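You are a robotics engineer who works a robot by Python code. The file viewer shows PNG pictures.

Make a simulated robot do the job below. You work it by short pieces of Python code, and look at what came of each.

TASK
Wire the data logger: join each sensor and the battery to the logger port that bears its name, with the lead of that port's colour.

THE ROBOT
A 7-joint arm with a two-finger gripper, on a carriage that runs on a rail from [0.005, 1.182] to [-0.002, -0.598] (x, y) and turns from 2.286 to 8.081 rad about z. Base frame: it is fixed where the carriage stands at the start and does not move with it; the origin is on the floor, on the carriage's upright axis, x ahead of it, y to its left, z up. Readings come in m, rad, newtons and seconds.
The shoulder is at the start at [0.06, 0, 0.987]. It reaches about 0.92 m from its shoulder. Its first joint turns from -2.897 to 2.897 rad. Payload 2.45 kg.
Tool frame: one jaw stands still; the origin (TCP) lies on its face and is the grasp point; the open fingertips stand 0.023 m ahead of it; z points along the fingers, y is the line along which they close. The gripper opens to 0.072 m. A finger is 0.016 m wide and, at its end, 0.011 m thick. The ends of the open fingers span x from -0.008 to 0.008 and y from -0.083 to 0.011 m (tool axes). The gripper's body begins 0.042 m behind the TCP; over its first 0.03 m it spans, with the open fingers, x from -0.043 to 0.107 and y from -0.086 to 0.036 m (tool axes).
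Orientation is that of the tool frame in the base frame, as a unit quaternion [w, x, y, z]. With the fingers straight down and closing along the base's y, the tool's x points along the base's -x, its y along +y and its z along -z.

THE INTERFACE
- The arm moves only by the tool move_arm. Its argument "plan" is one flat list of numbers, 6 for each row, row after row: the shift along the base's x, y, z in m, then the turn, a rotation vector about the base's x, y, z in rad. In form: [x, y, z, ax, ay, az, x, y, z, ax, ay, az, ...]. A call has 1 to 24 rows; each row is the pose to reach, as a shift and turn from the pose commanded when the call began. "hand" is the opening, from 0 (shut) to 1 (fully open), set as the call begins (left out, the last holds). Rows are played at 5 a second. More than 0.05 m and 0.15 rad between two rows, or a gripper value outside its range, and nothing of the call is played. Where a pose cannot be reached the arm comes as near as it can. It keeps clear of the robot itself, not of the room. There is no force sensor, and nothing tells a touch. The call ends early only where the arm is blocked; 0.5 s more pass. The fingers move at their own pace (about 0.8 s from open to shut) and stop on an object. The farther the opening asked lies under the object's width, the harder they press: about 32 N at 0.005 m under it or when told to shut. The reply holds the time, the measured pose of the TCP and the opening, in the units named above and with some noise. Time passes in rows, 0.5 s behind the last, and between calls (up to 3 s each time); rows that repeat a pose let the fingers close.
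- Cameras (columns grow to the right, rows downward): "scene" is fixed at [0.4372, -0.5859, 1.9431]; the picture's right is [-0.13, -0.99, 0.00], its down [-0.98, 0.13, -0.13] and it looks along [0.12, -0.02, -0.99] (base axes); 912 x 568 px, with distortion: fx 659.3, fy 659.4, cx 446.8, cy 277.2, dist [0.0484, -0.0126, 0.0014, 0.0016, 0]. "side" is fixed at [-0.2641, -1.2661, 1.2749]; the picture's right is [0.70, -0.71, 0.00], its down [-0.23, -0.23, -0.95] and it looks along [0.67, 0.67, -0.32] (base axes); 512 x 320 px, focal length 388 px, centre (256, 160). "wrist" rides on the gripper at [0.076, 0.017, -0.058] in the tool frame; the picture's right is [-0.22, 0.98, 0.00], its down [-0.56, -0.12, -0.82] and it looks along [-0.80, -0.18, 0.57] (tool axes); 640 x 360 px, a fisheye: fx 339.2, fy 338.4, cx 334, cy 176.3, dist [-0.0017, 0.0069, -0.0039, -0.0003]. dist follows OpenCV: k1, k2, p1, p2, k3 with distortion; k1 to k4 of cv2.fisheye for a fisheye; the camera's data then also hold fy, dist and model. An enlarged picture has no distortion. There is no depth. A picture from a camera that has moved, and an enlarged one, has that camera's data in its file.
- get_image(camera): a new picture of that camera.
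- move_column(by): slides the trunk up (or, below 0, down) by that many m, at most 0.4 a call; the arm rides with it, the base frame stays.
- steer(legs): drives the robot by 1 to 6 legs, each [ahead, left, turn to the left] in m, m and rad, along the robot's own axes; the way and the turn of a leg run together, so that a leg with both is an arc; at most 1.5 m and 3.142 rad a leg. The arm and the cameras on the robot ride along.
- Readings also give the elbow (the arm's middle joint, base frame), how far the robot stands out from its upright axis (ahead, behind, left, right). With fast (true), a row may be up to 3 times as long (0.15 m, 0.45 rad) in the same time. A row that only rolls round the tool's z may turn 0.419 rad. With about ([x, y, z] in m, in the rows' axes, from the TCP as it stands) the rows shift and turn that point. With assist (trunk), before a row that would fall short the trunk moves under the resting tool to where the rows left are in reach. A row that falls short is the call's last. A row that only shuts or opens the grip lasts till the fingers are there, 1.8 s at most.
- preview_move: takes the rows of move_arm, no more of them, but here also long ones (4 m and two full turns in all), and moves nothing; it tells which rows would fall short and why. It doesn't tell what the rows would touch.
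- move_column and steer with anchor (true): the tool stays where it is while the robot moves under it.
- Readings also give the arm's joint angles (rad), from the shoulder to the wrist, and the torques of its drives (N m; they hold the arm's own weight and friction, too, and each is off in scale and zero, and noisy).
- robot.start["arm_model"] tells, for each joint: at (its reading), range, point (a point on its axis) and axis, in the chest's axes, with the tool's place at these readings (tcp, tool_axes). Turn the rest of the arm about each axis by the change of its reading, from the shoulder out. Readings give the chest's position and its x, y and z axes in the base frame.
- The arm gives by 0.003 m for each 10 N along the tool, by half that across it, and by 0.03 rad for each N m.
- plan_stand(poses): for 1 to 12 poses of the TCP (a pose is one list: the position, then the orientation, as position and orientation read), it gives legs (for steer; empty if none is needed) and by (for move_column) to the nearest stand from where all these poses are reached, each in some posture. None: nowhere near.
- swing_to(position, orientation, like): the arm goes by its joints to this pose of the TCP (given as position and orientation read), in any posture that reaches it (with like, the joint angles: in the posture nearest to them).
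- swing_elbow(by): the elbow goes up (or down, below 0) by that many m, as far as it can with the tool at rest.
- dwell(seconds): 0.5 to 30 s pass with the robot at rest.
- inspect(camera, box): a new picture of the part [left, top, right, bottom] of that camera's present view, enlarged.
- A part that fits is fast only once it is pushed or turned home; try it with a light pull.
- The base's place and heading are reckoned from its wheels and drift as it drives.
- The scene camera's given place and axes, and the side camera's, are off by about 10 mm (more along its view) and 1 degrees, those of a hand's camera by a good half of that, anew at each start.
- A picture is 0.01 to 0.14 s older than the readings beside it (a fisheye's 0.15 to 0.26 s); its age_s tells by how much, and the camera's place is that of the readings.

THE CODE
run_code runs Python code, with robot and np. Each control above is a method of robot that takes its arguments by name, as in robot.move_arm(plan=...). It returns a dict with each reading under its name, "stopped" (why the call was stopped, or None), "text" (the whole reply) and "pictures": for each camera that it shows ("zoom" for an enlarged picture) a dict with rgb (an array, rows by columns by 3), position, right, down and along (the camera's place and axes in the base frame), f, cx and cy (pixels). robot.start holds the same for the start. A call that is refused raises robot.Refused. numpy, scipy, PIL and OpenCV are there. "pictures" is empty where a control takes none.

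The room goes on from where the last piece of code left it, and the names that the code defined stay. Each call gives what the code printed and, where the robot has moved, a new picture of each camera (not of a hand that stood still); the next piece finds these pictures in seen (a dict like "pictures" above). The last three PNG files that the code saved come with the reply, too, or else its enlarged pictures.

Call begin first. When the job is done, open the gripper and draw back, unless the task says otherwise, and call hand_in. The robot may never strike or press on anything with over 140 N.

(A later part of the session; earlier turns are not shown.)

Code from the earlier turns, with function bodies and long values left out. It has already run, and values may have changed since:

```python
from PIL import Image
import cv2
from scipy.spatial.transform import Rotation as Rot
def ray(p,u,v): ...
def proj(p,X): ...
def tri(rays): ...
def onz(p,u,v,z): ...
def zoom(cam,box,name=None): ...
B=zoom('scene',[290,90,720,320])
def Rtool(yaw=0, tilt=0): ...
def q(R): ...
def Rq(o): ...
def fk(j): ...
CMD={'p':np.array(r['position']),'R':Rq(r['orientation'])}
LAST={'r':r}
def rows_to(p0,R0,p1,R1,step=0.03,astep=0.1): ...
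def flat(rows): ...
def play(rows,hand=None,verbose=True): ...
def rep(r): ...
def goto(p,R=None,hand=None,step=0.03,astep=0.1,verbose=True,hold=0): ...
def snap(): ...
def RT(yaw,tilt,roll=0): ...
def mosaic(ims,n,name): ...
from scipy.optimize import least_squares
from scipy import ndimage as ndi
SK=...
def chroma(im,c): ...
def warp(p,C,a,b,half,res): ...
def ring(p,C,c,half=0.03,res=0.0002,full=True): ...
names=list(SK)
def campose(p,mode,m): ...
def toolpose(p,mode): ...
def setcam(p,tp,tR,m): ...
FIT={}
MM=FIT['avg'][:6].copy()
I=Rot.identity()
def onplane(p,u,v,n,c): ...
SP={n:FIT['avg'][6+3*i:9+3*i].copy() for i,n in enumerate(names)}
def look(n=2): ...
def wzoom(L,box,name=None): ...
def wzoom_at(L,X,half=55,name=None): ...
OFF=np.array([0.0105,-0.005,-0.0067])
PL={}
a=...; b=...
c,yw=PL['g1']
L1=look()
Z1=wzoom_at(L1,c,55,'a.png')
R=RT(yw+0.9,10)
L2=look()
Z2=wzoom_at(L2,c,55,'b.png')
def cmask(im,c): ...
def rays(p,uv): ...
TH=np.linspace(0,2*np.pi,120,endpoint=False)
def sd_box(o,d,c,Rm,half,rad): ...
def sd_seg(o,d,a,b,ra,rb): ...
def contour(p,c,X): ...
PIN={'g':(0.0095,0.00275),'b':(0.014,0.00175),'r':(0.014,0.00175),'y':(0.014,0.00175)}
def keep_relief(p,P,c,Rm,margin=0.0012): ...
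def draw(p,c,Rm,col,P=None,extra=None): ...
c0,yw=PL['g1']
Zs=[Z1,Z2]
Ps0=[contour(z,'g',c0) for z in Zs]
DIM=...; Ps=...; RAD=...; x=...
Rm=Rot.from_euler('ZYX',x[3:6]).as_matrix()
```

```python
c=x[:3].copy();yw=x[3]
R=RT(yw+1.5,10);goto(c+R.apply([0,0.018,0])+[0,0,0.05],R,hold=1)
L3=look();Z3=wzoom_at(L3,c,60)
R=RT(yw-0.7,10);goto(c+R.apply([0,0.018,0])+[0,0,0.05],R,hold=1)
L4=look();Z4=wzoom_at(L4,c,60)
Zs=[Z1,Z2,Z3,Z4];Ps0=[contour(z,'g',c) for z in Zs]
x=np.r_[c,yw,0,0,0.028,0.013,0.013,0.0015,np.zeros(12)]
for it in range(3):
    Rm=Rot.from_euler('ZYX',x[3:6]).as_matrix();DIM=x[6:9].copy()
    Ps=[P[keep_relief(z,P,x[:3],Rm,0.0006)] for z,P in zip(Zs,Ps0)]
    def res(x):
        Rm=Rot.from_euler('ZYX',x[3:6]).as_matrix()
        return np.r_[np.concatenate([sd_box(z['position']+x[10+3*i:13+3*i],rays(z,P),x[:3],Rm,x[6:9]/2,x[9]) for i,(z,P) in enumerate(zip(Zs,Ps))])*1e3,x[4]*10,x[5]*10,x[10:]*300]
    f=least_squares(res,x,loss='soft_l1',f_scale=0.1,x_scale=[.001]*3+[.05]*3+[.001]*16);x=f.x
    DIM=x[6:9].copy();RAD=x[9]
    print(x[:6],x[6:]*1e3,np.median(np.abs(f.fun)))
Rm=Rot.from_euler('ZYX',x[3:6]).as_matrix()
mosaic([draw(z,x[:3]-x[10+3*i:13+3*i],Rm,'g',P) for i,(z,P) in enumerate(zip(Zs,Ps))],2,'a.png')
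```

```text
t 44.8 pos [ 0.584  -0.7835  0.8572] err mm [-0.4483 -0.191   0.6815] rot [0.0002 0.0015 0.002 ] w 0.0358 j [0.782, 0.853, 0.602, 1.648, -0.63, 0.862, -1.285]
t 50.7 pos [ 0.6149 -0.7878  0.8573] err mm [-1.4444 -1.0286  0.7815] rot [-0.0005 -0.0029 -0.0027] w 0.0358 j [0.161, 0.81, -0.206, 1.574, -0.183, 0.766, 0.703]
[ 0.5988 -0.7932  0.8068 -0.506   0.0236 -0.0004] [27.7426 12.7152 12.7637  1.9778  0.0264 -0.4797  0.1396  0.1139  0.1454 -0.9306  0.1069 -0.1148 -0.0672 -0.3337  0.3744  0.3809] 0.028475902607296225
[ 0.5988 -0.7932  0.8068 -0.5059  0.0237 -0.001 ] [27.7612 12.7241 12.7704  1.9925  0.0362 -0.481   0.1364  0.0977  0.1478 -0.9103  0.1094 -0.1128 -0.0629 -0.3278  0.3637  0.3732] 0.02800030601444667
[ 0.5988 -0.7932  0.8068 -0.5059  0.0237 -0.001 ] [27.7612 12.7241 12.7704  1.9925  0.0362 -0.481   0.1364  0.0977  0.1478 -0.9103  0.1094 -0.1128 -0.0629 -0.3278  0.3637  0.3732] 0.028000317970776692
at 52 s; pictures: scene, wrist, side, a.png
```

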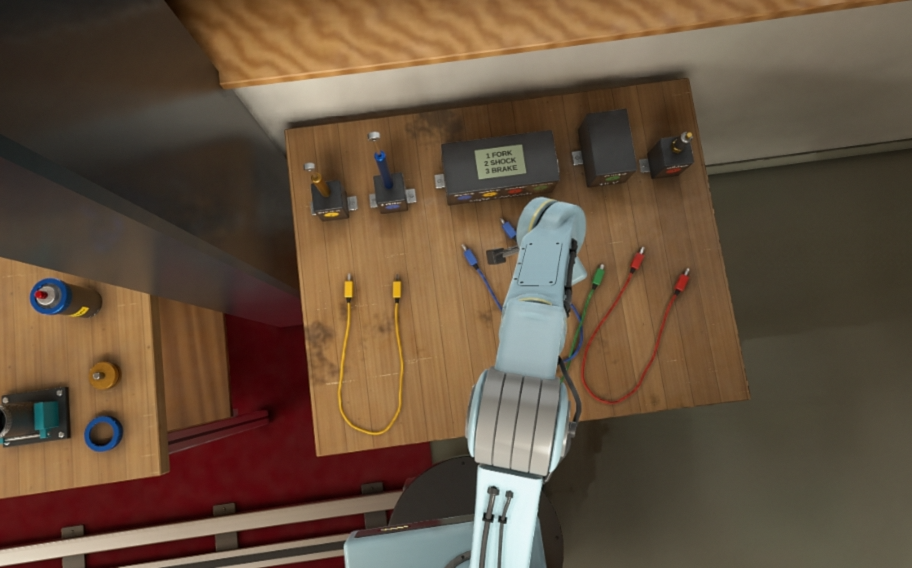

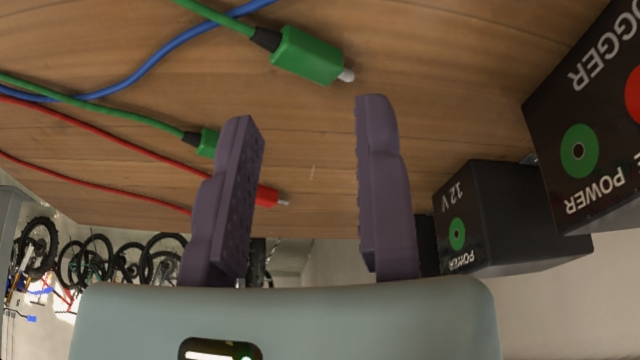

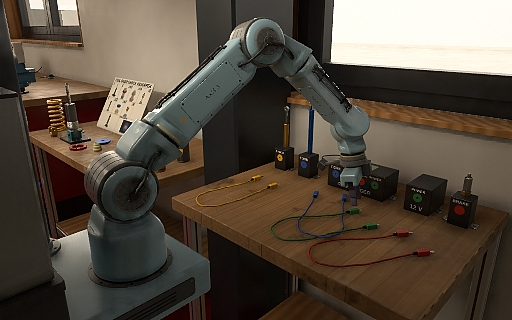

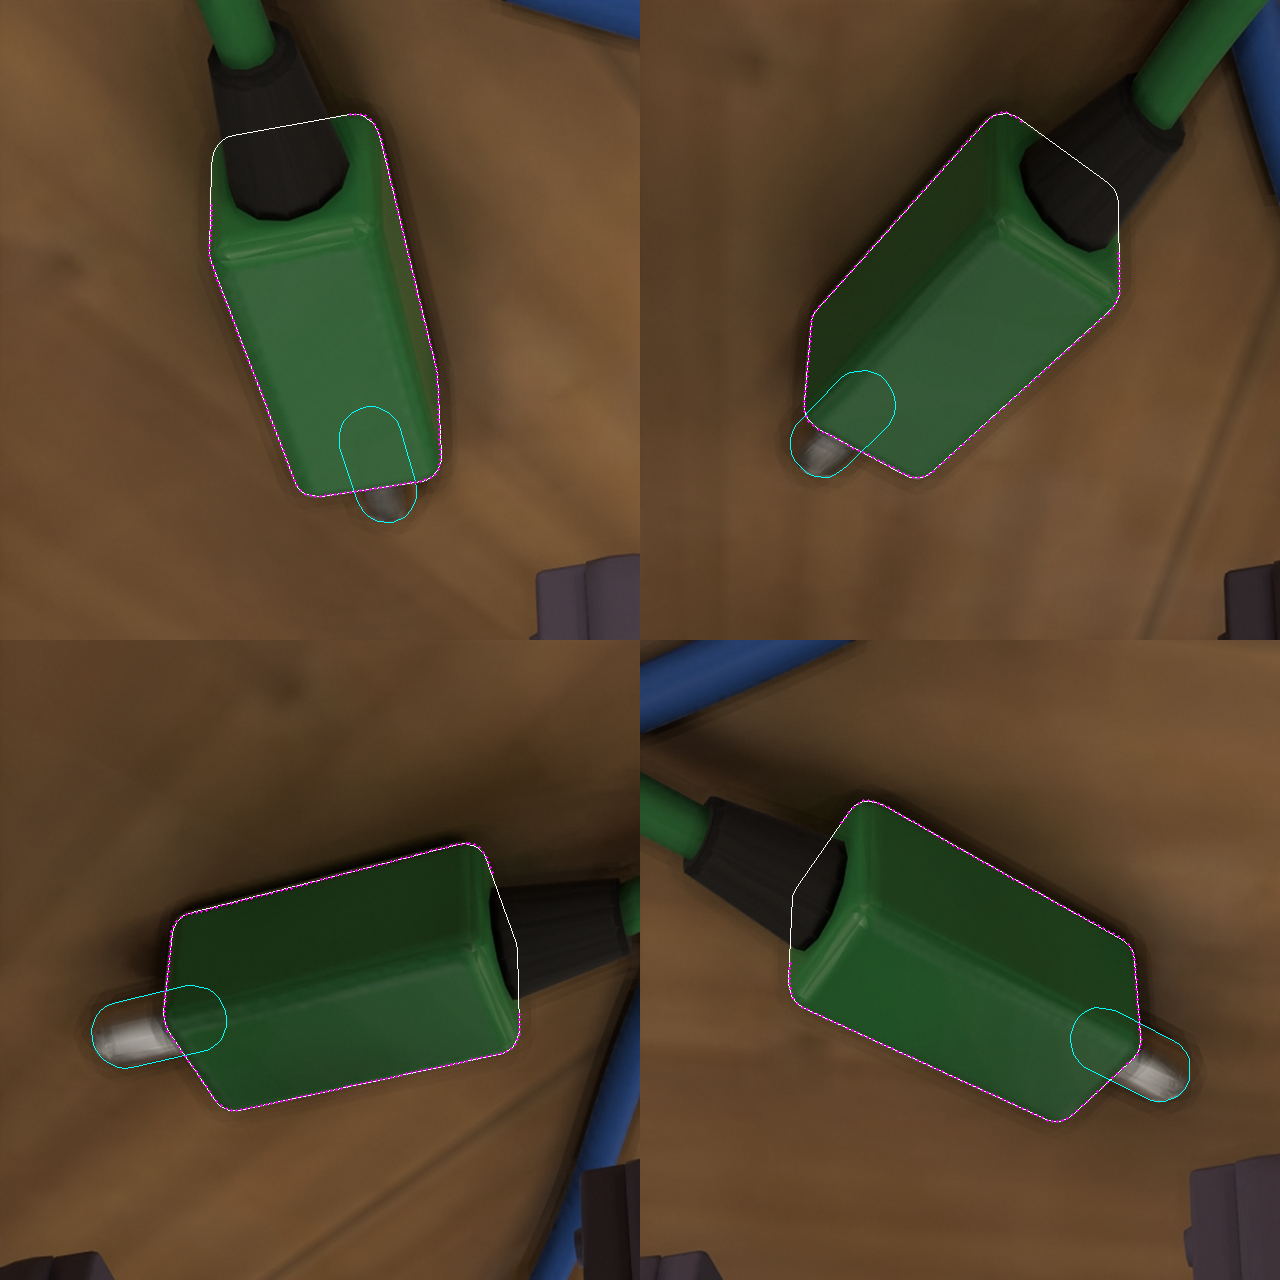

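```python
DIM=np.array([0.0278,0.0128,0.0128]);RAD=0.002
ZT=0.8000
def contours_all(p,c):
    m=cmask(p['rgb'],c);H,W=m.shape
    lab,n=ndi.label(m);out=[]
    for k in range(1,n+1):
        if (lab==k).sum()<300: continue
        mk=ndi.binary_fill_holes(lab==k)
        out.append(max(cv2.findContours(mk.astype(np.uint8),cv2.RETR_EXTERNAL,cv2.CHAIN_APPROX_NONE)[0],key=len)[:,0].astype(float))
    P=np.vstack(out);P=P[(P[:,0]>3)&(P[:,0]<W-4)&(P[:,1]>3)&(P[:,1]<H-4)]
    return P[::4]
def keep_fingers(p,P,w,mv=True,margin=0.0005):
    d=rays(p,P);Rm=p['tR'].as_matrix()
    k=sd_box(p['position'],d,p['tp']+Rm@[0,0.0065,-0.008],Rm,[0.0085,0.0065,0.032],0.0001)>margin
    if mv: k&=sd_box(p['position'],d,p['tp']+Rm@[0,-w-0.0065,-0.008],Rm,[0.0085,0.0065,0.032],0.0001)>margin
    return k
def fitplug(z,col,c0,R0,sig,w,P0=None,gates=(0.003,0.0015,0.0008,0.0005),name=None,frame=None,mv=True):
    """sig: 6 prior sigmas (frame axes; default plug axes)"""
    F=R0 if frame is None else frame
    if P0 is None: P0=contours_all(z,col)
    P0=P0[keep_fingers(z,P0,w,mv)];x=np.zeros(6);sig=np.array(sig)
    def pose(x): return c0+F.apply(x[:3]),Rot.from_rotvec(F.apply(x[3:]))*R0
    for g in gates:
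        c,R=pose(x);Rm=R.as_matrix()
        P=P0[keep_relief(z,P0,c,Rm,0.0006+g/3)]
        P=P[np.abs(sd_box(z['position'],rays(z,P),c,Rm,DIM/2,RAD))<g];d=rays(z,P)
        def res(x):
            c,R=pose(x);e=sd_box(z['position'],d,c,R.as_matrix(),DIM/2,RAD)*1e3;s_=max(0.08,g*150)
            e=np.sign(e)*np.sqrt(2*s_*s_*(np.sqrt(1+(e/s_)**2)-1))
            return np.r_[e/0.3,x/sig]
        f=least_squares(res,x,x_scale=[.001]*3+[.05]*3);x=f.x
    c,R=pose(x)
    print('fit n',len(P),'med mm %.3f'%(np.median(np.abs(f.fun[:-6]))*0.3),'dx mm',x[:3]*1e3,'rot',x[3:])
    im=draw(z,c,R.as_matrix(),col,P)
    if name: Image.fromarray(im).save(name)
    return c,R,im
def servo(p,R,n=3,tol=0.0005,hand=None,step=0.02,verbose=True):
    p=np.array(p,float)
    goto(p+BIAS['p'],BIAS['R']*R,hand=hand,step=step,verbose=False,hold=1)
    for i in range(n+1):
        L=look();e=p-L['tp'];er=(R*L['tR'].inv()).as_rotvec()
        if verbose: print('  servo err mm',e*1e3,er)
        if i==n or (np.abs(e).max()<tol and np.abs(er).max()<0.006): break
        if np.abs(e).max()>0.008: print('large error');break
        BIAS['p']=BIAS['p']+0.8*e;BIAS['R']=Rot.from_rotvec(0.7*er)*BIAS['R']
        goto(p+BIAS['p'],BIAS['R']*R,verbose=False,hold=1)
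    return L
BIAS={'p':np.zeros(3),'R':Rot.identity()}
def grasp_pose(c,yaw,tilt,gap=0.0012,back=0.001,clear=0.0015):
    R=RT(yaw,tilt);t=np.radians(tilt)
    zt=ZT+clear+0.023*np.cos(t)+0.008*np.sin(t)
    ax=np.array([np.cos(yaw),np.sin(yaw),0]);lf=np.array([-np.sin(yaw),np.cos(yaw),0])
    p=c-ax*(back+(zt-ZT-0.0075)*np.tan(t))+lf*(0.0065+gap);p[2]=zt
    return p,R
def yawof(R): a=R.apply([1,0,0]);return np.arctan2(a[1],a[0])
pc=x[:3].copy();pR=Rot.from_euler('ZYX',x[3:6])
gp,gR=grasp_pose(pc,yawof(pR),15)
goto(gp+[0,0,0.04],gR,hand=0.36)
L=servo(gp+[0,0,0.018],gR)
Z=wzoom_at(L,pc,60)
pc2,pR2,_=fitplug(Z,'g',pc,pR,[.003,.003,.0003,.01,.02,.1],L['w'],name='a.png')
print(pc2,yawof(pR2),L['tR'].inv().apply(pc2-L['tp']))
```

```text
t 53.7 pos [ 0.5971 -0.7841  0.8657] err mm [-0.2573 -0.4769 -0.0868] rot [-0.002  -0.0028  0.0042] w 0.0263 j [0.351, 0.709, 0.038, 1.761, -0.297, 0.483, 0.206]
  servo err mm [ 1.8453 -0.0015 -0.4761] [ 0.      0.0023 -0.0026]
  servo err mm [ 0.1062 -0.2612 -0.2461] [-0.0007  0.0029 -0.0025]
fit n 156 med mm 0.037 dx mm [ 0.0304  0.9324 -0.2941] rot [-0.008   0.0091 -0.0036]
[ 0.5993 -0.7924  0.8065] -0.5095686002118204 [ 0.0039 -0.007   0.0379]
at 57 s; pictures: scene, wrist, side, a.png
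```

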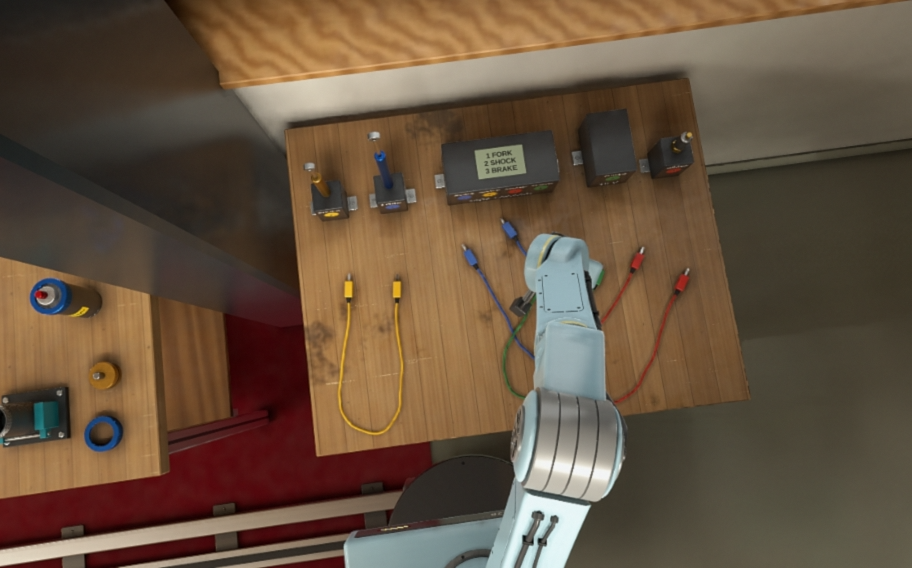

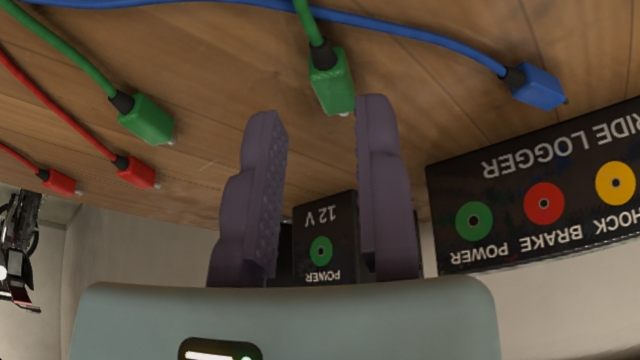

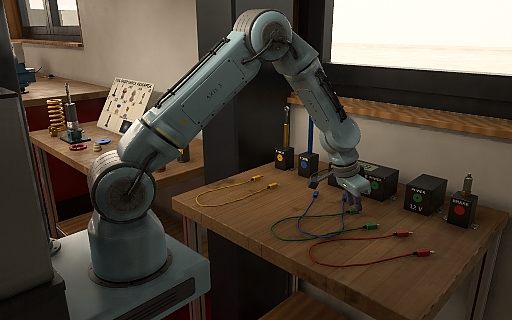

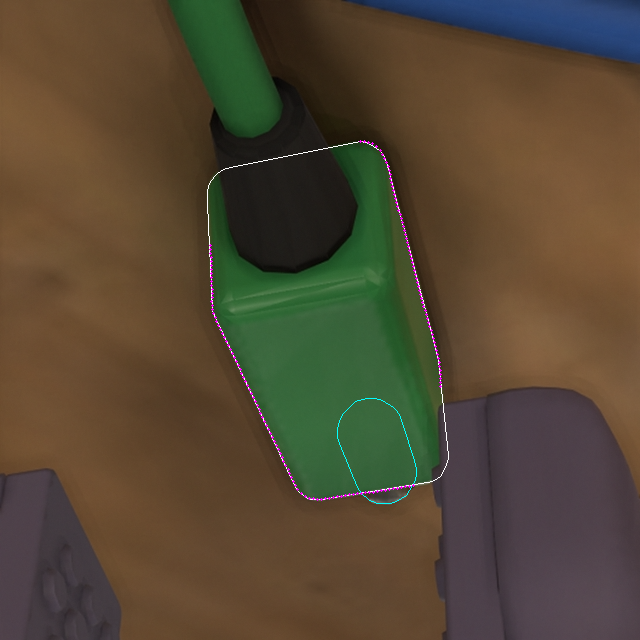

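```python
gp,gR=grasp_pose(pc2,yawof(pR2),15,gap=0.0015)
L=servo(gp+[0,0,0.0005],gR,n=2,step=0.006)
Z=wzoom_at(L,pc2,60)
pc3,pR3,_=fitplug(Z,'g',pc2,pR2,[.003,.003,.0005,.01,.02,.1],L['w'],name='a.png',mv=False)
print(pc3,yawof(pR3),L['tR'].inv().apply(pc3-L['tp']),L['tp'],gp)
zoom('side',[325,170,385,230],'b.png');
```

```text
servo err mm [0.375  0.9549 0.3823] [-0.0008  0.0014  0.0018]
  servo err mm [0.1465 0.2945 0.4533] [-0.0006  0.0023  0.0022]
fit n 129 med mm 0.088 dx mm [-0.5569 -1.8688 -0.3042] rot [-0.0051 -0.0023 -0.1176]
[ 0.5979 -0.7938  0.8062] -0.6272159717739865 [-0.     -0.0096  0.0203] [ 0.5979 -0.7828  0.8258] [ 0.598  -0.7826  0.8258]
at 61 s; pictures: scene, wrist, side, a.png, b.png
```

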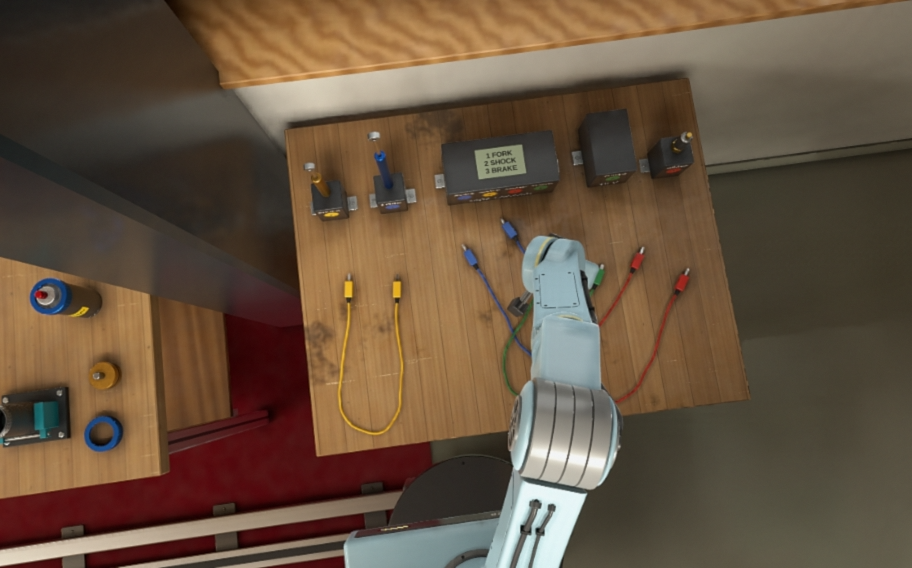

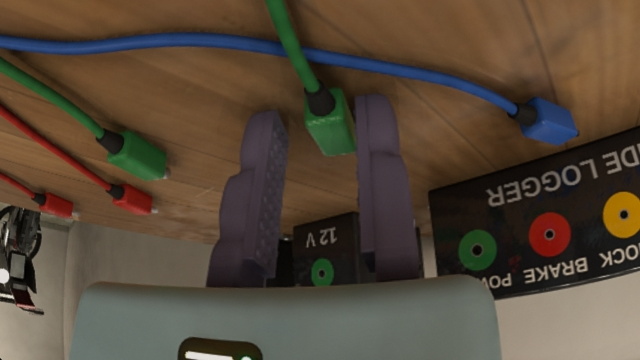

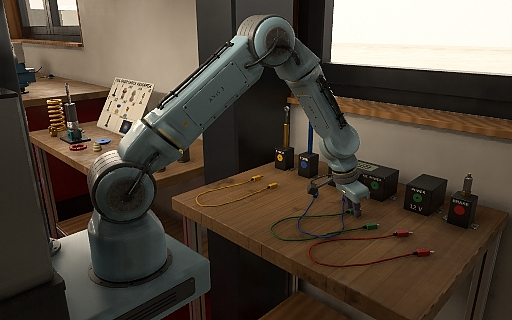

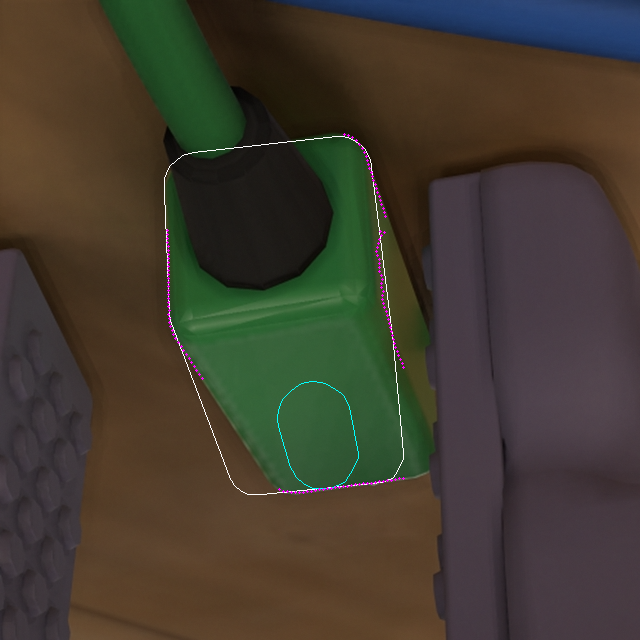

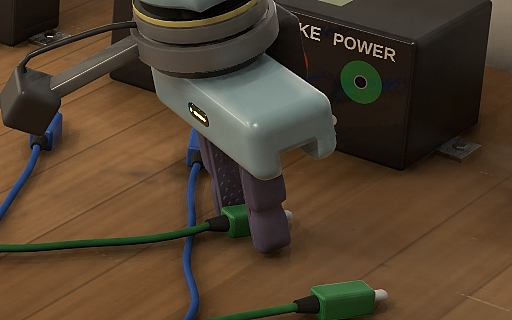

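```python
def cmask(im,c):
    f=cv2.GaussianBlur(im.astype(np.float32),(0,0),1.0);r,g,b=f[...,0],f[...,1],f[...,2]
    if c=='g': m=(g>r*0.9+1)&(g>b*1.2+2)
    if c=='b': m=(b>r*1.35+3)&(b>g*1.05)
    if c=='r': m=(r>g*2.05+4)&(r>b*2.05)
    if c=='y': m=(g>b*2.9+6)&(r>g)
    return ndi.binary_opening(m,iterations=2)
pc3,pR3,im0=fitplug(Z,'g',pc2,pR2,[.003,.003,.0005,.01,.02,.1],L['w'],mv=False)
r=play([(CMD['p'],CMD['R'])]*3,hand=0)
L=look();Z=wzoom_at(L,pc2,60)
def inhand(L,Z,col,hc,hR,name=None,sig=[.002,.0007,.002,.02,.15,.02]):
    c0=L['tp']+L['tR'].apply(hc);R0=L['tR']*hR
    c,R,im=fitplug(Z,col,c0,R0,sig,L['w'],frame=L['tR'],name=name)
    hc=L['tR'].inv().apply(c-L['tp']);hR=L['tR'].inv()*R
    a=hR.apply([1,0,0])
    print('in hand c mm',hc*1e3,'pitch deg %.2f'%np.degrees(np.arctan2(a[2],-a[0])),'side %.2f'%np.degrees(a[1]),'tip',(hc+a*(DIM[0]/2+PIN[col][0]))*1e3,'w',L['w'])
    return hc,hR,im
hc0=L['tR'].inv().apply(pc3-L['tp']);hc0[1]=-L['w']/2
hc,hR,im1=inhand(L,Z,'g',hc0,RT(0,15).inv())
goto(CMD['p']+[0,0,0.04],step=0.01)
L=look();Z=wzoom_at(L,L['tp']+L['tR'].apply(hc),60)
hc,hR,im2=inhand(L,Z,'g',hc,hR)
mosaic([im0,im1,im2],3,'a.png')
```

```text
fit n 133 med mm 0.024 dx mm [-0.7923 -0.607  -0.0711] rot [-0.     -0.0007 -0.0021]
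t 61.8 pos [ 0.5977 -0.7828  0.826 ] err mm [-2.087  -1.0107 -0.2118] rot [ 0.001  -0.0022 -0.0038] w 0.0117 j [0.33, 0.782, 0.016, 1.766, -0.276, 0.391, 0.253]
fit n 45 med mm 0.018 dx mm [-0.2637  0.2365  0.378 ] rot [-0.0006  0.0125 -0.0087]
in hand c mm [-0.1554 -5.5135 20.4036] pitch deg 15.71 side 0.49 tip [-22.68    -5.3121  26.7411] w 0.0115
t 64.2 pos [ 0.5977 -0.7826  0.8679] err mm [-2.087  -0.8107  1.6882] rot [ 0.001  -0.0022 -0.0038] w 0.0115 j [0.34, 0.71, 0.03, 1.754, -0.288, 0.49, 0.208]
fit n 43 med mm 0.020 dx mm [-0.0275 -0.0013 -0.0349] rot [-0.0014  0.0015 -0.0003]
in hand c mm [-0.1829 -5.5148 20.3687] pitch deg 15.80 side 0.53 tip [-22.6977  -5.298   26.7402] w 0.0115
at 65 s; pictures: scene, wrist, side, a.png
```

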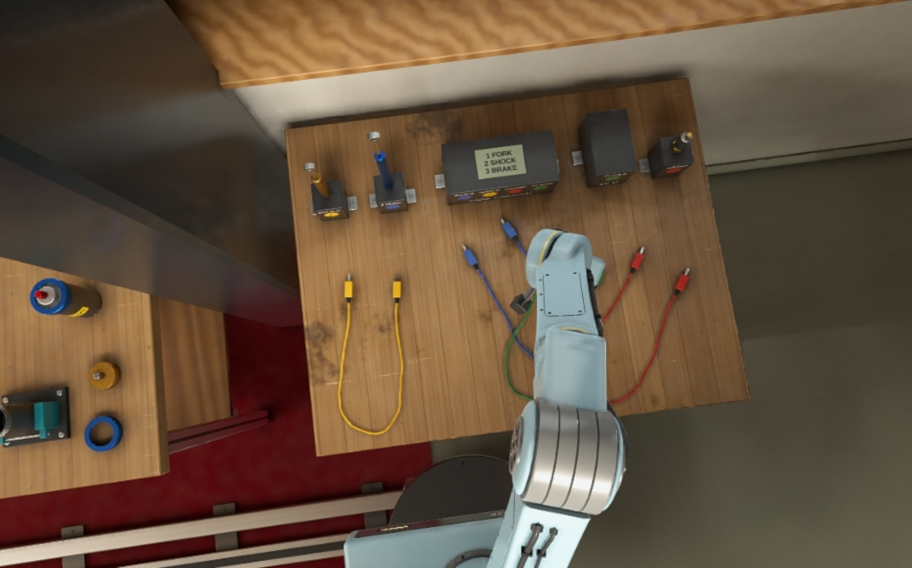

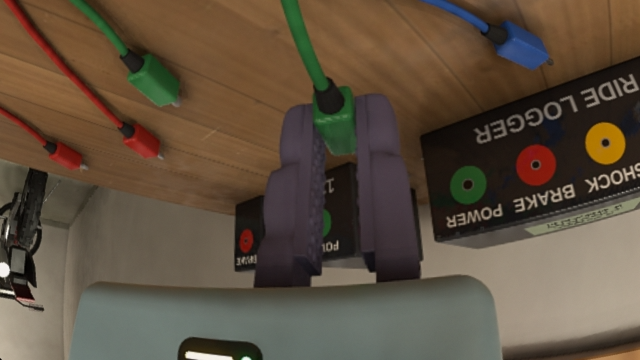

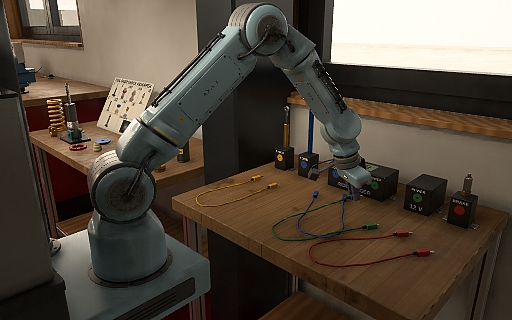

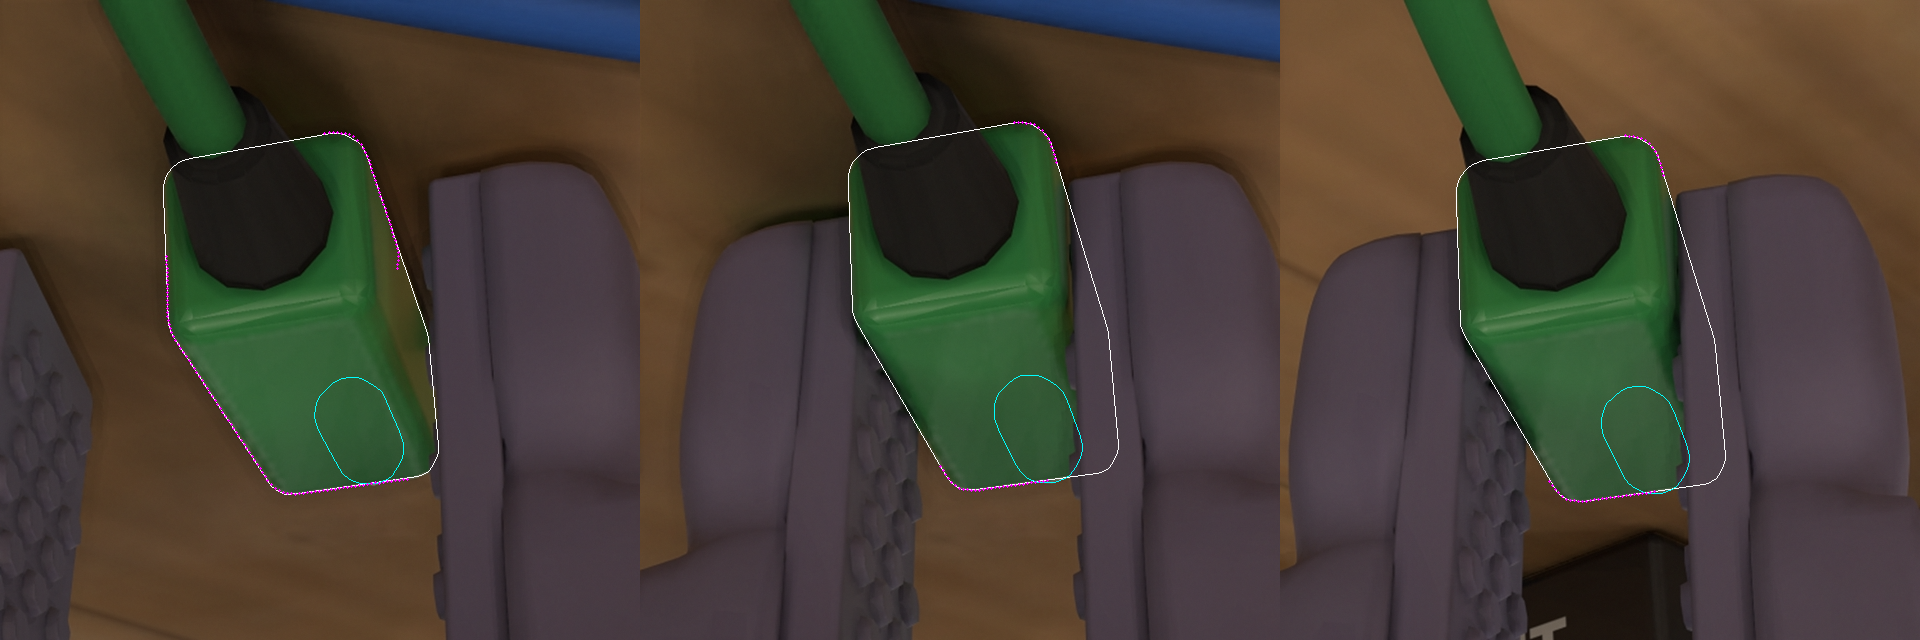

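```python
def inhand(L,Z,col,hc,hR,name=None,sig=[.002,.0007,.002,.02,.15,.02]):
    c0=L['tp']+L['tR'].apply(hc);R0=L['tR']*hR
    c,R,im=fitplug(Z,col,c0,R0,sig,L['w'],frame=L['tR'],name=name,mv=False,gates=(0.002,0.001,0.0005,0.0003))
    hc=L['tR'].inv().apply(c-L['tp']);hR=L['tR'].inv()*R
    a=hR.apply([1,0,0])
    print('in hand c mm',hc*1e3,'pitch deg %.2f'%np.degrees(np.arctan2(a[2],-a[0])),'side %.2f'%np.degrees(a[1]),'tip',(hc+a*(DIM[0]/2+PIN[col][0]))*1e3,'w',L['w'])
    return hc,hR,im
hc,hR,im2=inhand(L,Z,'g',hc,hR)
SYAW=-0.006
SAX=np.array([np.cos(SYAW),np.sin(SYAW),0])
def ins_pose(sock,D,hc,hR):
    """tool pose with the body's front D before the face"""
    a=hR.apply([1,0,0]);pitch=np.degrees(np.arctan2(a[2],-a[0]))
    R=RT(SYAW-0.5*a[1],pitch)
    col=SK[sock][1];tip=hc+a*(DIM[0]/2+PIN[col][0])
    return SP[sock]+SAX*(PIN[col][0]-D)-R.apply(tip),R
def mark(z,pts,cols):
    im=z['rgb'].copy()
    for X,c in zip(pts,cols):
        u,v=proj(z,X)[0];cv2.drawMarker(im,(int(round(u)),int(round(v))),c,cv2.MARKER_CROSS,14,1)
    return im
def circ(im,z,C,r,col):
    t=np.linspace(0,2*np.pi,60);P=proj(z,C+r*np.stack([0*t,np.cos(t),np.sin(t)],1))
    for u,v in P: cv2.circle(im,(int(round(u)),int(round(v))),1,col,-1)
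def ringcheck(L,skip=()):
    out=[]
    for n in names:
        if n in skip: continue
        uv=proj(L,SP[n])[0]
        if not(15<uv[0]<625 and 15<uv[1]<270): continue
        b=ring(L,SP[n],SK[n][1],half=0.022)
        if b is not None and b[2]<0.00025: print('  ring',n,'dev mm',(b[3]-SP[n])*1e3,'r %.2f'%(b[1]*1e3));out.append((n,b[0]))
    return out
p,R=ins_pose('Lpower',0.04,hc,hR);goto(p+[0,0,0.003],R,step=0.015,astep=0.08)
p,R=ins_pose('Lpower',0.021,hc,hR);L=servo(p,R,step=0.008)
Z=wzoom_at(L,SP['Lpower'],60)
im=mark(Z,[SP['Lpower']],[(255,255,0)]);circ(im,Z,SP['Lpower'],0.012,(255,255,0));Image.fromarray(im).save('a.png')
ringcheck(L)
zoom('side',[345,160,405,210],'b.png');
```

```text
fit n 100 med mm 0.023 dx mm [-0.3229 -0.0481  0.3366] rot [ 0.0001 -0.0062  0.0001]
in hand c mm [-0.5058 -5.5629 20.7053] pitch deg 15.45 side 0.52 tip [-23.0595  -5.3498  26.9382] w 0.0115
t 67.0 pos [ 0.6553 -0.7816  0.8664] err mm [-1.1636 -0.2164 -0.073 ] rot [-0.0009 -0.0012  0.0024] w 0.0115 j [0.503, 0.831, 0.286, 1.529, -0.407, 0.642, -0.3]
  servo err mm [-1.5456 -1.7458  0.3143] [ 0.0017  0.0012 -0.0011]
  servo err mm [-0.5644 -0.4952  0.3497] [ 0.0014  0.0003 -0.0009]
  servo err mm [-0.1903  1.1258 -0.1097] [ 0.0013  0.0009 -0.0006]
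  servo err mm [ 0.591   0.1514 -0.5625] [ 0.0009  0.0007 -0.0014]
  ring Lfork dev mm [ 0.      0.0419 -0.3723] r 12.00
  ring Lshock dev mm [ 0.      0.0242 -0.3744] r 11.96
  ring Lbrake dev mm [ 0.      0.1266 -0.37  ] r 11.97
  ring power dev mm [ 0.      0.3786 -0.5411] r 11.97
  ring brake dev mm [ 0.      0.0405 -0.4635] r 12.00
at 74 s; pictures: scene, wrist, side, a.png, b.png
```

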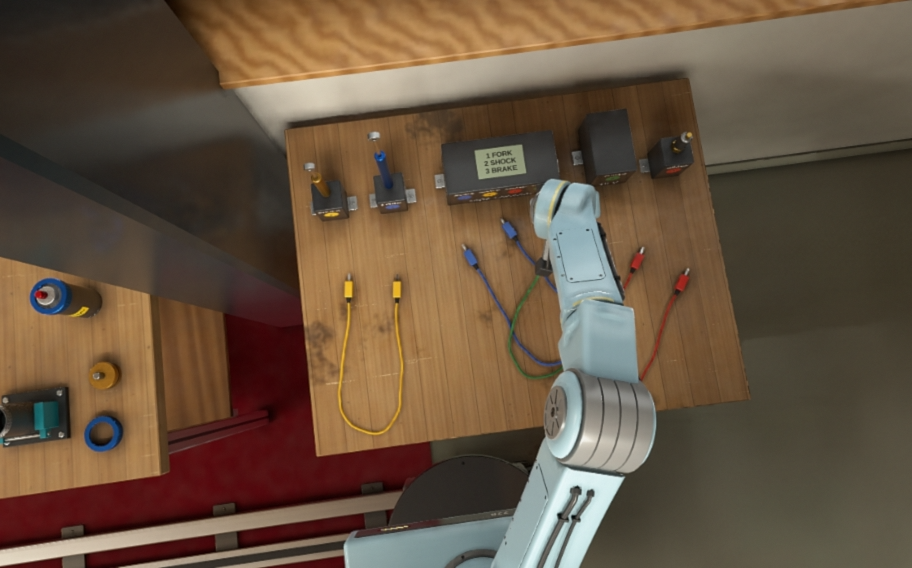

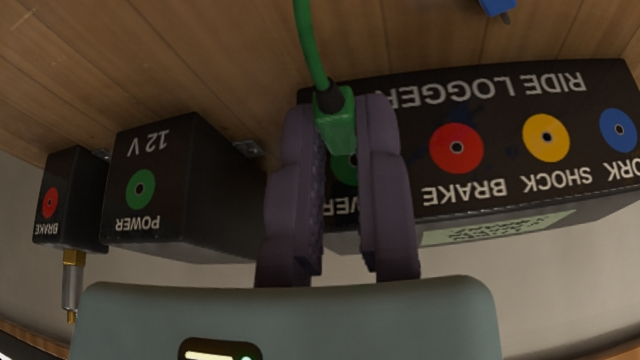

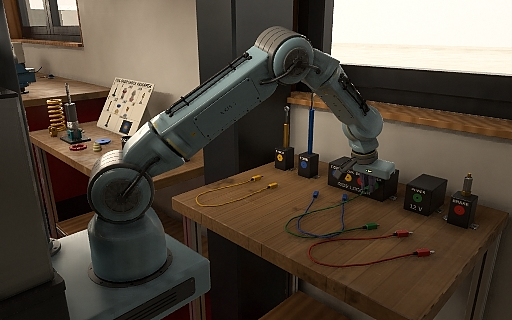

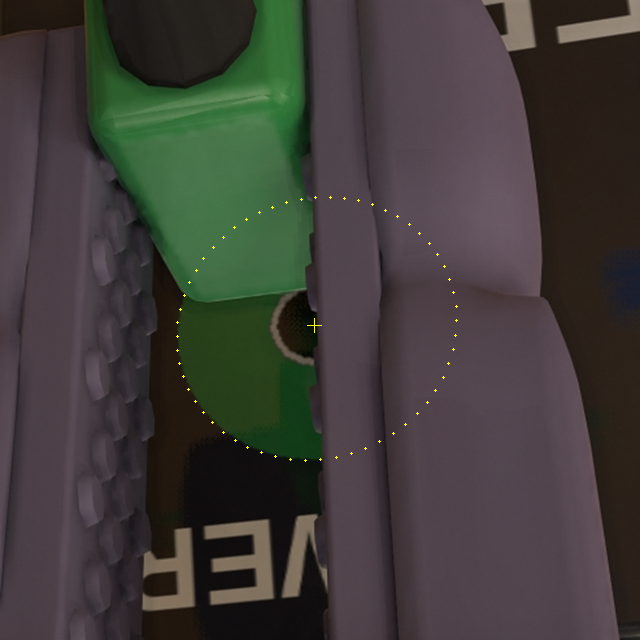

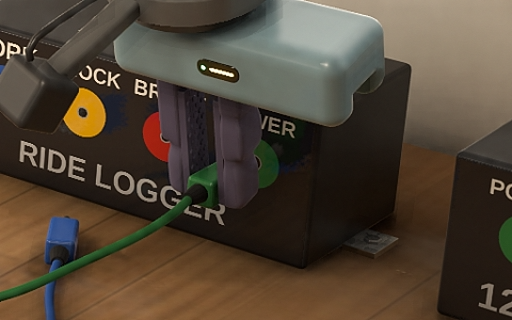

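```python
def arcs(L,n):
    """edge points of ring n (rays as pixels), robust to partial cover"""
    col=SK[n][1];res=0.0002
    im,t=warp(L,SP[n],[0,-1,0],[0,0,-1],0.018,res)
    ch=cv2.GaussianBlur(chroma(im,col),(0,0),1);br=cv2.GaussianBlur(im.astype(float).mean(2),(0,0),1)
    rr=np.arange(0.008,0.016,0.0001);out=[];prof=[]
    for a in np.linspace(0,2*np.pi,48,endpoint=False):
        xs=rr*np.cos(a)/res+(len(t)-1)/2;ys=rr*np.sin(a)/res+(len(t)-1)/2
        v=ndi.map_coordinates(ch,[ys,xs],order=1);hi=v[:12].mean();lo=v[-12:].mean()
        prof.append((a,v,hi,lo))
    top=np.percentile([p_[2] for p_ in prof],85)
    for a,v,hi,lo in prof:
        if hi-lo<14 or hi<0.7*top or lo>0.3*hi+3: continue
        m=(hi+lo)/2;k=np.where((v[:-1]>=m)&(v[1:]<m))[0]
        if len(k)!=1: continue
        k=k[0];r_=rr[k]+0.0001*(v[k]-m)/(v[k]-v[k+1])
        out.append(SP[n]+[0,-r_*np.cos(a),-r_*np.sin(a)])
    if len(out)<10: return None
    X=np.array(out);P=proj(L,X)
    return P
def frays(L,P):
    K=np.array([[L['f'],0,L['cx']],[0,L['fy'],L['cy']],[0,0,1.]])
    xy=cv2.fisheye.undistortPoints(P[None].astype(float),K,np.array(L['dist'],float))[0]
    return np.c_[xy,np.ones(len(xy))]
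USED=set()
def vlook(n=1,skip=(),verbose=False):
    L=look(n);A_=[]
    for nm in names:
        if nm in skip or nm in USED: continue
        uv=proj(L,SP[nm])[0]
        if not(15<uv[0]<625 and 15<uv[1]<265): continue
        P=arcs(L,nm)
        if P is None: continue
        c=frays(L,P);d=c@np.stack([L['right'],L['down'],L['along']]);d/=np.linalg.norm(d,axis=1)[:,None]
        k=keep_fingers_d(L,d)
        if k.sum()>=10: A_.append((nm,c[k],np.linalg.norm(SP[nm]-L['position'])))
    def pose(x): return L['tp']+x[:3],Rot.from_rotvec(x[3:])*L['tR']
    def res(x):
        c=setcam(L,*pose(x),MM);M=np.stack([c['right'],c['down'],c['along']]);o=[]
        for nm,cr,dist in A_:
            d=cr@M;X=c['position']+d*((SP[nm][0]-c['position'][0])/d[:,0])[:,None]
            e=(np.linalg.norm((X-SP[nm])[:,1:],axis=1)-0.012)*1e3/(dist/0.13)**1.5
            e=np.sign(e)*np.sqrt(2*.01*(np.sqrt(1+(e/.1)**2)-1))
            o.append(e/0.35)
        return np.r_[np.concatenate(o) if o else [],x[:3]/0.0005,x[3:]/0.0015]
    f=least_squares(res,np.zeros(6),x_scale=[.001]*3+[.01]*3)
    if verbose: print('   rings',[(a[0],len(a[1])) for a in A_],'corr mm',f.x[:3]*1e3,f.x[3:],'med %.3f'%(np.median(np.abs(f.fun[:-6]))*.35 if A_ else -1))
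    tp,tR=pose(f.x);o=setcam(L,tp,tR,MM);o['tp']=tp;o['tR']=tR;return o
def keep_fingers_d(p,d,margin=0.001):
    Rm=p['tR'].as_matrix();w=p['w']
    k=sd_box(p['position'],d,p['tp']+Rm@[0,0.008,-0.008],Rm,[0.009,0.008,0.032],0.0001)>margin
    k&=sd_box(p['position'],d,p['tp']+Rm@[0,-w-0.008,-0.008],Rm,[0.009,0.008,0.032],0.0001)>margin
    k&=sd_box(p['position'],d,p['tp']+Rm@[0,-w/2,0.02],Rm,[0.016,0.0065,0.009],0.0001)>margin
    return k
def tiperr(L,sock,hc,hR):
    a=hR.apply([1,0,0]);col=SK[sock][1]
    tip=L['tp']+L['tR'].apply(hc+a*(DIM[0]/2+PIN[col][0]));e=tip-SP[sock];aw=L['tR'].apply(a)
    lf=np.cross([0,0,1],SAX)
    return np.array([e@SAX-PIN[col][0],e@lf,e[2]]),np.array([aw@lf,aw[2]])
def aim(sock,D,hc,hR,n=4,tol=0.00025,step=0.005,gain=0.8):
    p,R=ins_pose(sock,D,hc,hR)
    goto(p+BIAS['p'],BIAS['R']*R,step=step,verbose=False,hold=1)
    for i in range(n+1):
        L=vlook(verbose=(i==0));e,ang=tiperr(L,sock,hc,hR)
        print('  D %.1f  y %.2f  z %.2f  ang'%(-e[0]*1e3,e[1]*1e3,e[2]*1e3),ang)
        e[0]+=D
        if i==n or (np.abs(e[1:]).max()<tol and abs(e[0])<0.001): break
        if np.abs(e).max()>0.006: print('large');break
        BIAS['p']=BIAS['p']-gain*e
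        goto(p+BIAS['p'],BIAS['R']*R,verbose=False,hold=1)
    return L
for i in range(3):
    L=vlook(verbose=True);print(tiperr(L,'Lpower',hc,hR)[0]*1e3)
L=aim('Lpower',0.012,hc,hR)
Z=wzoom_at(L,L['tp']+L['tR'].apply(hc),60)
im=draw(Z,L['tp']+L['tR'].apply(hc),(L['tR']*hR).as_matrix(),'g');circ(im,Z,SP['Lpower'],0.012,(255,255,0));circ(im,Z,SP['Lpower'],0.003,(255,255,0));Image.fromarray(im).save('a.png')
```

```text
rings [('Lfork', 48), ('Lshock', 48), ('Lbrake', 48), ('power', 48), ('brake', 48)] corr mm [-0.1318 -0.1042  0.4768] [-0.0004 -0.0005  0.0002] med 0.058
[-21.689   -0.249    1.0809]
   rings [('Lfork', 48), ('Lshock', 48), ('Lbrake', 48), ('power', 48), ('brake', 48)] corr mm [-0.1345 -0.1048  0.4823] [-0.0004 -0.0005  0.0002] med 0.056
[-21.6919  -0.2509   1.0866]
   rings [('Lfork', 48), ('Lshock', 48), ('Lbrake', 48), ('power', 48), ('brake', 48)] corr mm [-0.1342 -0.1164  0.473 ] [-0.0003 -0.0005  0.0002] med 0.057
[-21.6919  -0.2598   1.0758]
   rings [('Lshock', 48), ('Lbrake', 48), ('power', 48), ('brake', 48)] corr mm [-0.5411 -0.4156  0.2531] [-0.0002 -0.0002  0.0006] med 0.065
  D 13.6  y -0.76  z 0.42  ang [0.0061 0.0018]
  D 12.5  y 0.09  z 0.38  ang [0.0062 0.0012]
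  D 12.6  y 0.11  z -0.68  ang [0.0063 0.0011]
  D 11.6  y -0.99  z 0.30  ang [0.0058 0.0013]
  D 12.0  y 0.38  z 0.04  ang [0.0061 0.0012]
at 81 s; pictures: scene, wrist, side, a.png
```

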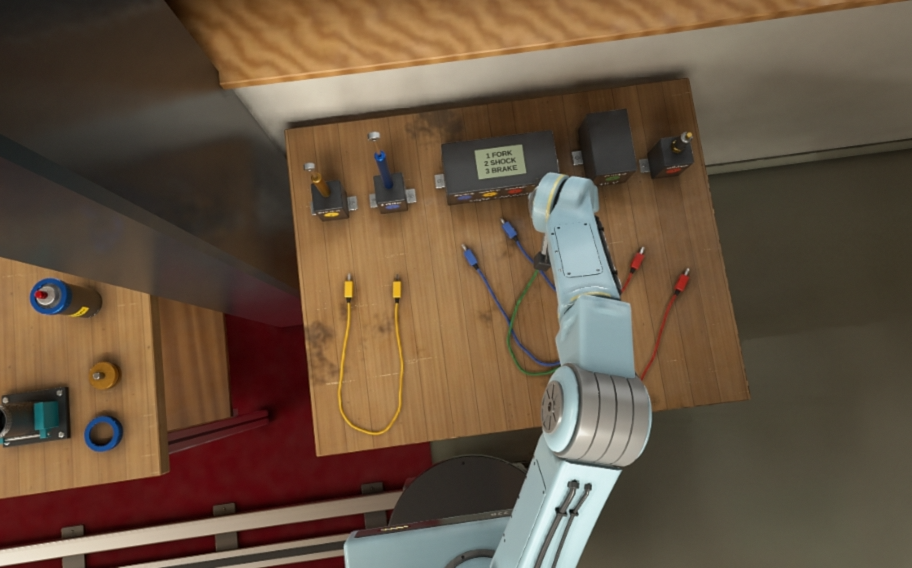

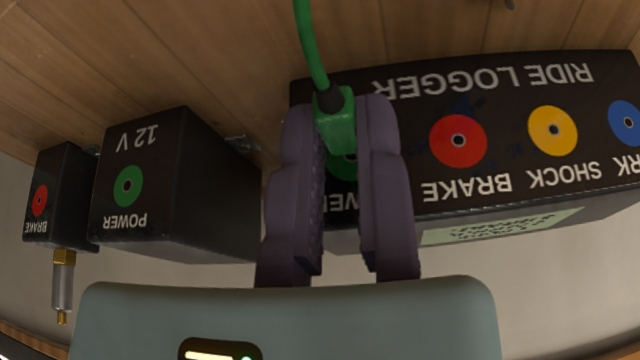

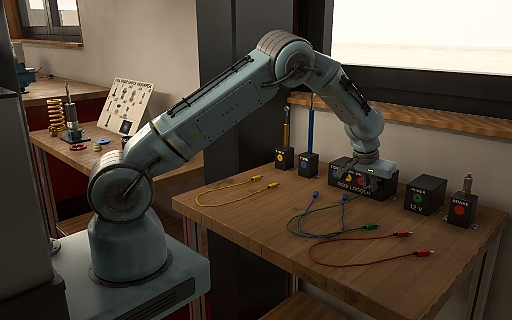

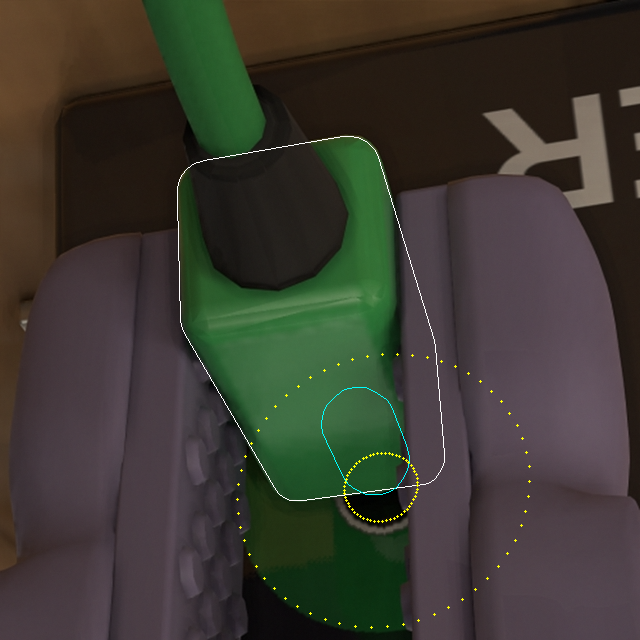

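```python
def adv(sock,dx,hc,hR,dy=0,dz=0,step=0.002,show=None):
    lf=np.cross([0,0,1],SAX)
    r=goto(CMD['p']+SAX*dx+lf*dy+[0,0,dz],step=step,verbose=False)
    L=vlook();e,ang=tiperr(L,sock,hc,hR)
    p,R=ins_pose(sock,0,hc,hR)
    print('  cmdD %.1f  D %.1f  y %.2f  z %.2f  ang'%(-(CMD['p']-BIAS['p']-p)@SAX*1e3,-e[0]*1e3,e[1]*1e3,e[2]*1e3),ang,'w',L['w'],'tq',LAST['r']['joint torques'])
    return L,e
def view(L,sock,hc,hR,name='a.png',fit=False):
    col=SK[sock][1]
    Z=wzoom_at(L,L['tp']+L['tR'].apply(hc),60)
    im=draw(Z,L['tp']+L['tR'].apply(hc),(L['tR']*hR).as_matrix(),col);circ(im,Z,SP[sock],0.012,(255,255,0));circ(im,Z,SP[sock],PIN[col][1]+0.0003,(255,255,0))
    if name: Image.fromarray(im).save(name)
    return Z,im
L,e=adv('Lpower',0.004,hc,hR,dy=-0.0003)
L,e=adv('Lpower',0.003,hc,hR)
Z,im=view(L,'Lpower',hc,hR)
```

```text
cmdD 8.0  D 9.2  y 0.39  z 0.87  ang [0.0061 0.0017] w 0.0115 tq [1.18, -29.21, 2.57, -7.75, -0.17, -0.56, 0.0]
  cmdD 5.0  D 6.2  y 0.37  z 0.81  ang [ 0.006 -0.001] w 0.0115 tq [0.16, -28.12, 2.44, -8.12, -0.17, -1.02, 0.0]
at 84 s; pictures: scene, wrist, side, a.png
```

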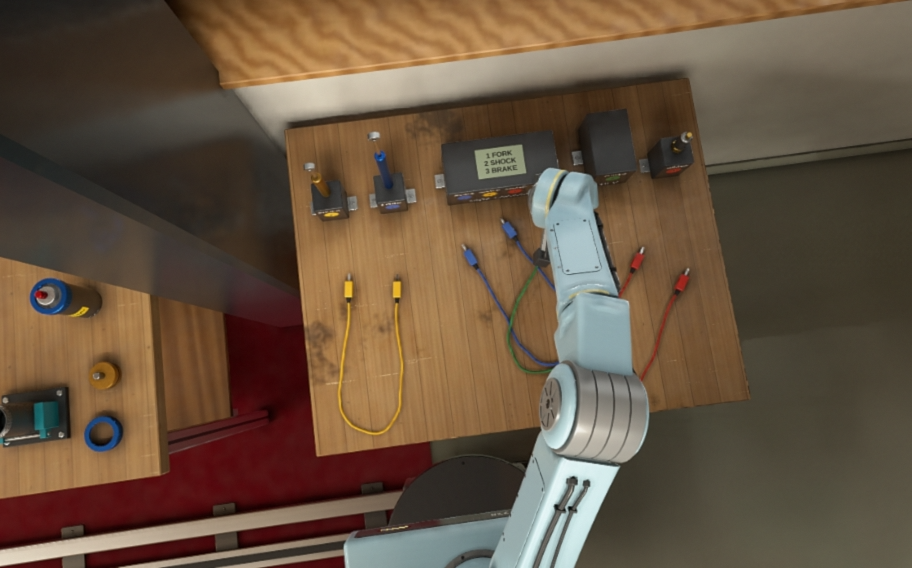

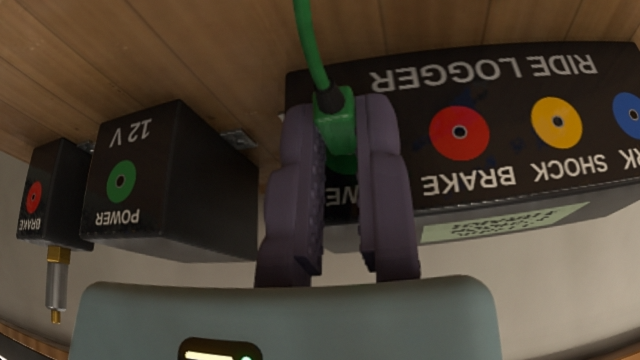

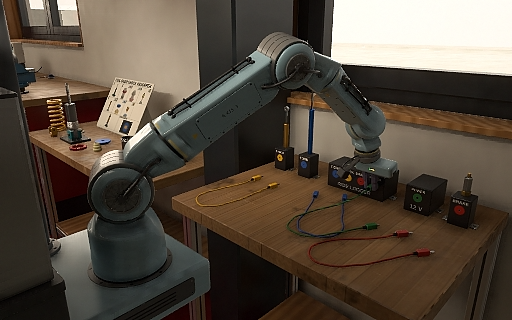

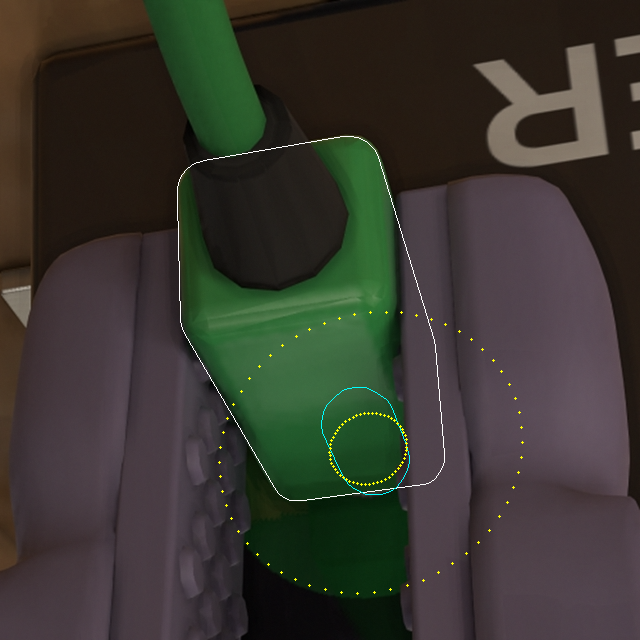

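```python
L,e=adv('Lpower',0.003,hc,hR,dz=-0.0005,dy=-0.0002)
L,e=adv('Lpower',0.003,hc,hR)
L,e=adv('Lpower',0.0015,hc,hR)
Z,im=view(L,'Lpower',hc,hR)
zoom('side',[345,160,405,210],'b.png');
```

```text
cmdD 2.0  D 5.1  y 0.33  z 0.82  ang [ 0.0039 -0.0065] w 0.0115 tq [0.37, -29.34, 2.87, -10.0, -0.17, -1.58, 0.03]
  cmdD -1.0  D 2.1  y 0.36  z 0.77  ang [ 0.0039 -0.006 ] w 0.0115 tq [0.31, -28.6, 2.78, -9.52, -0.18, -1.39, 0.02]
  cmdD -2.5  D 0.7  y 0.35  z 0.71  ang [ 0.0042 -0.0087] w 0.0115 tq [0.04, -30.15, 3.0, -10.35, -0.2, -1.75, 0.03]
at 87 s; pictures: scene, wrist, side, a.png, b.png
```

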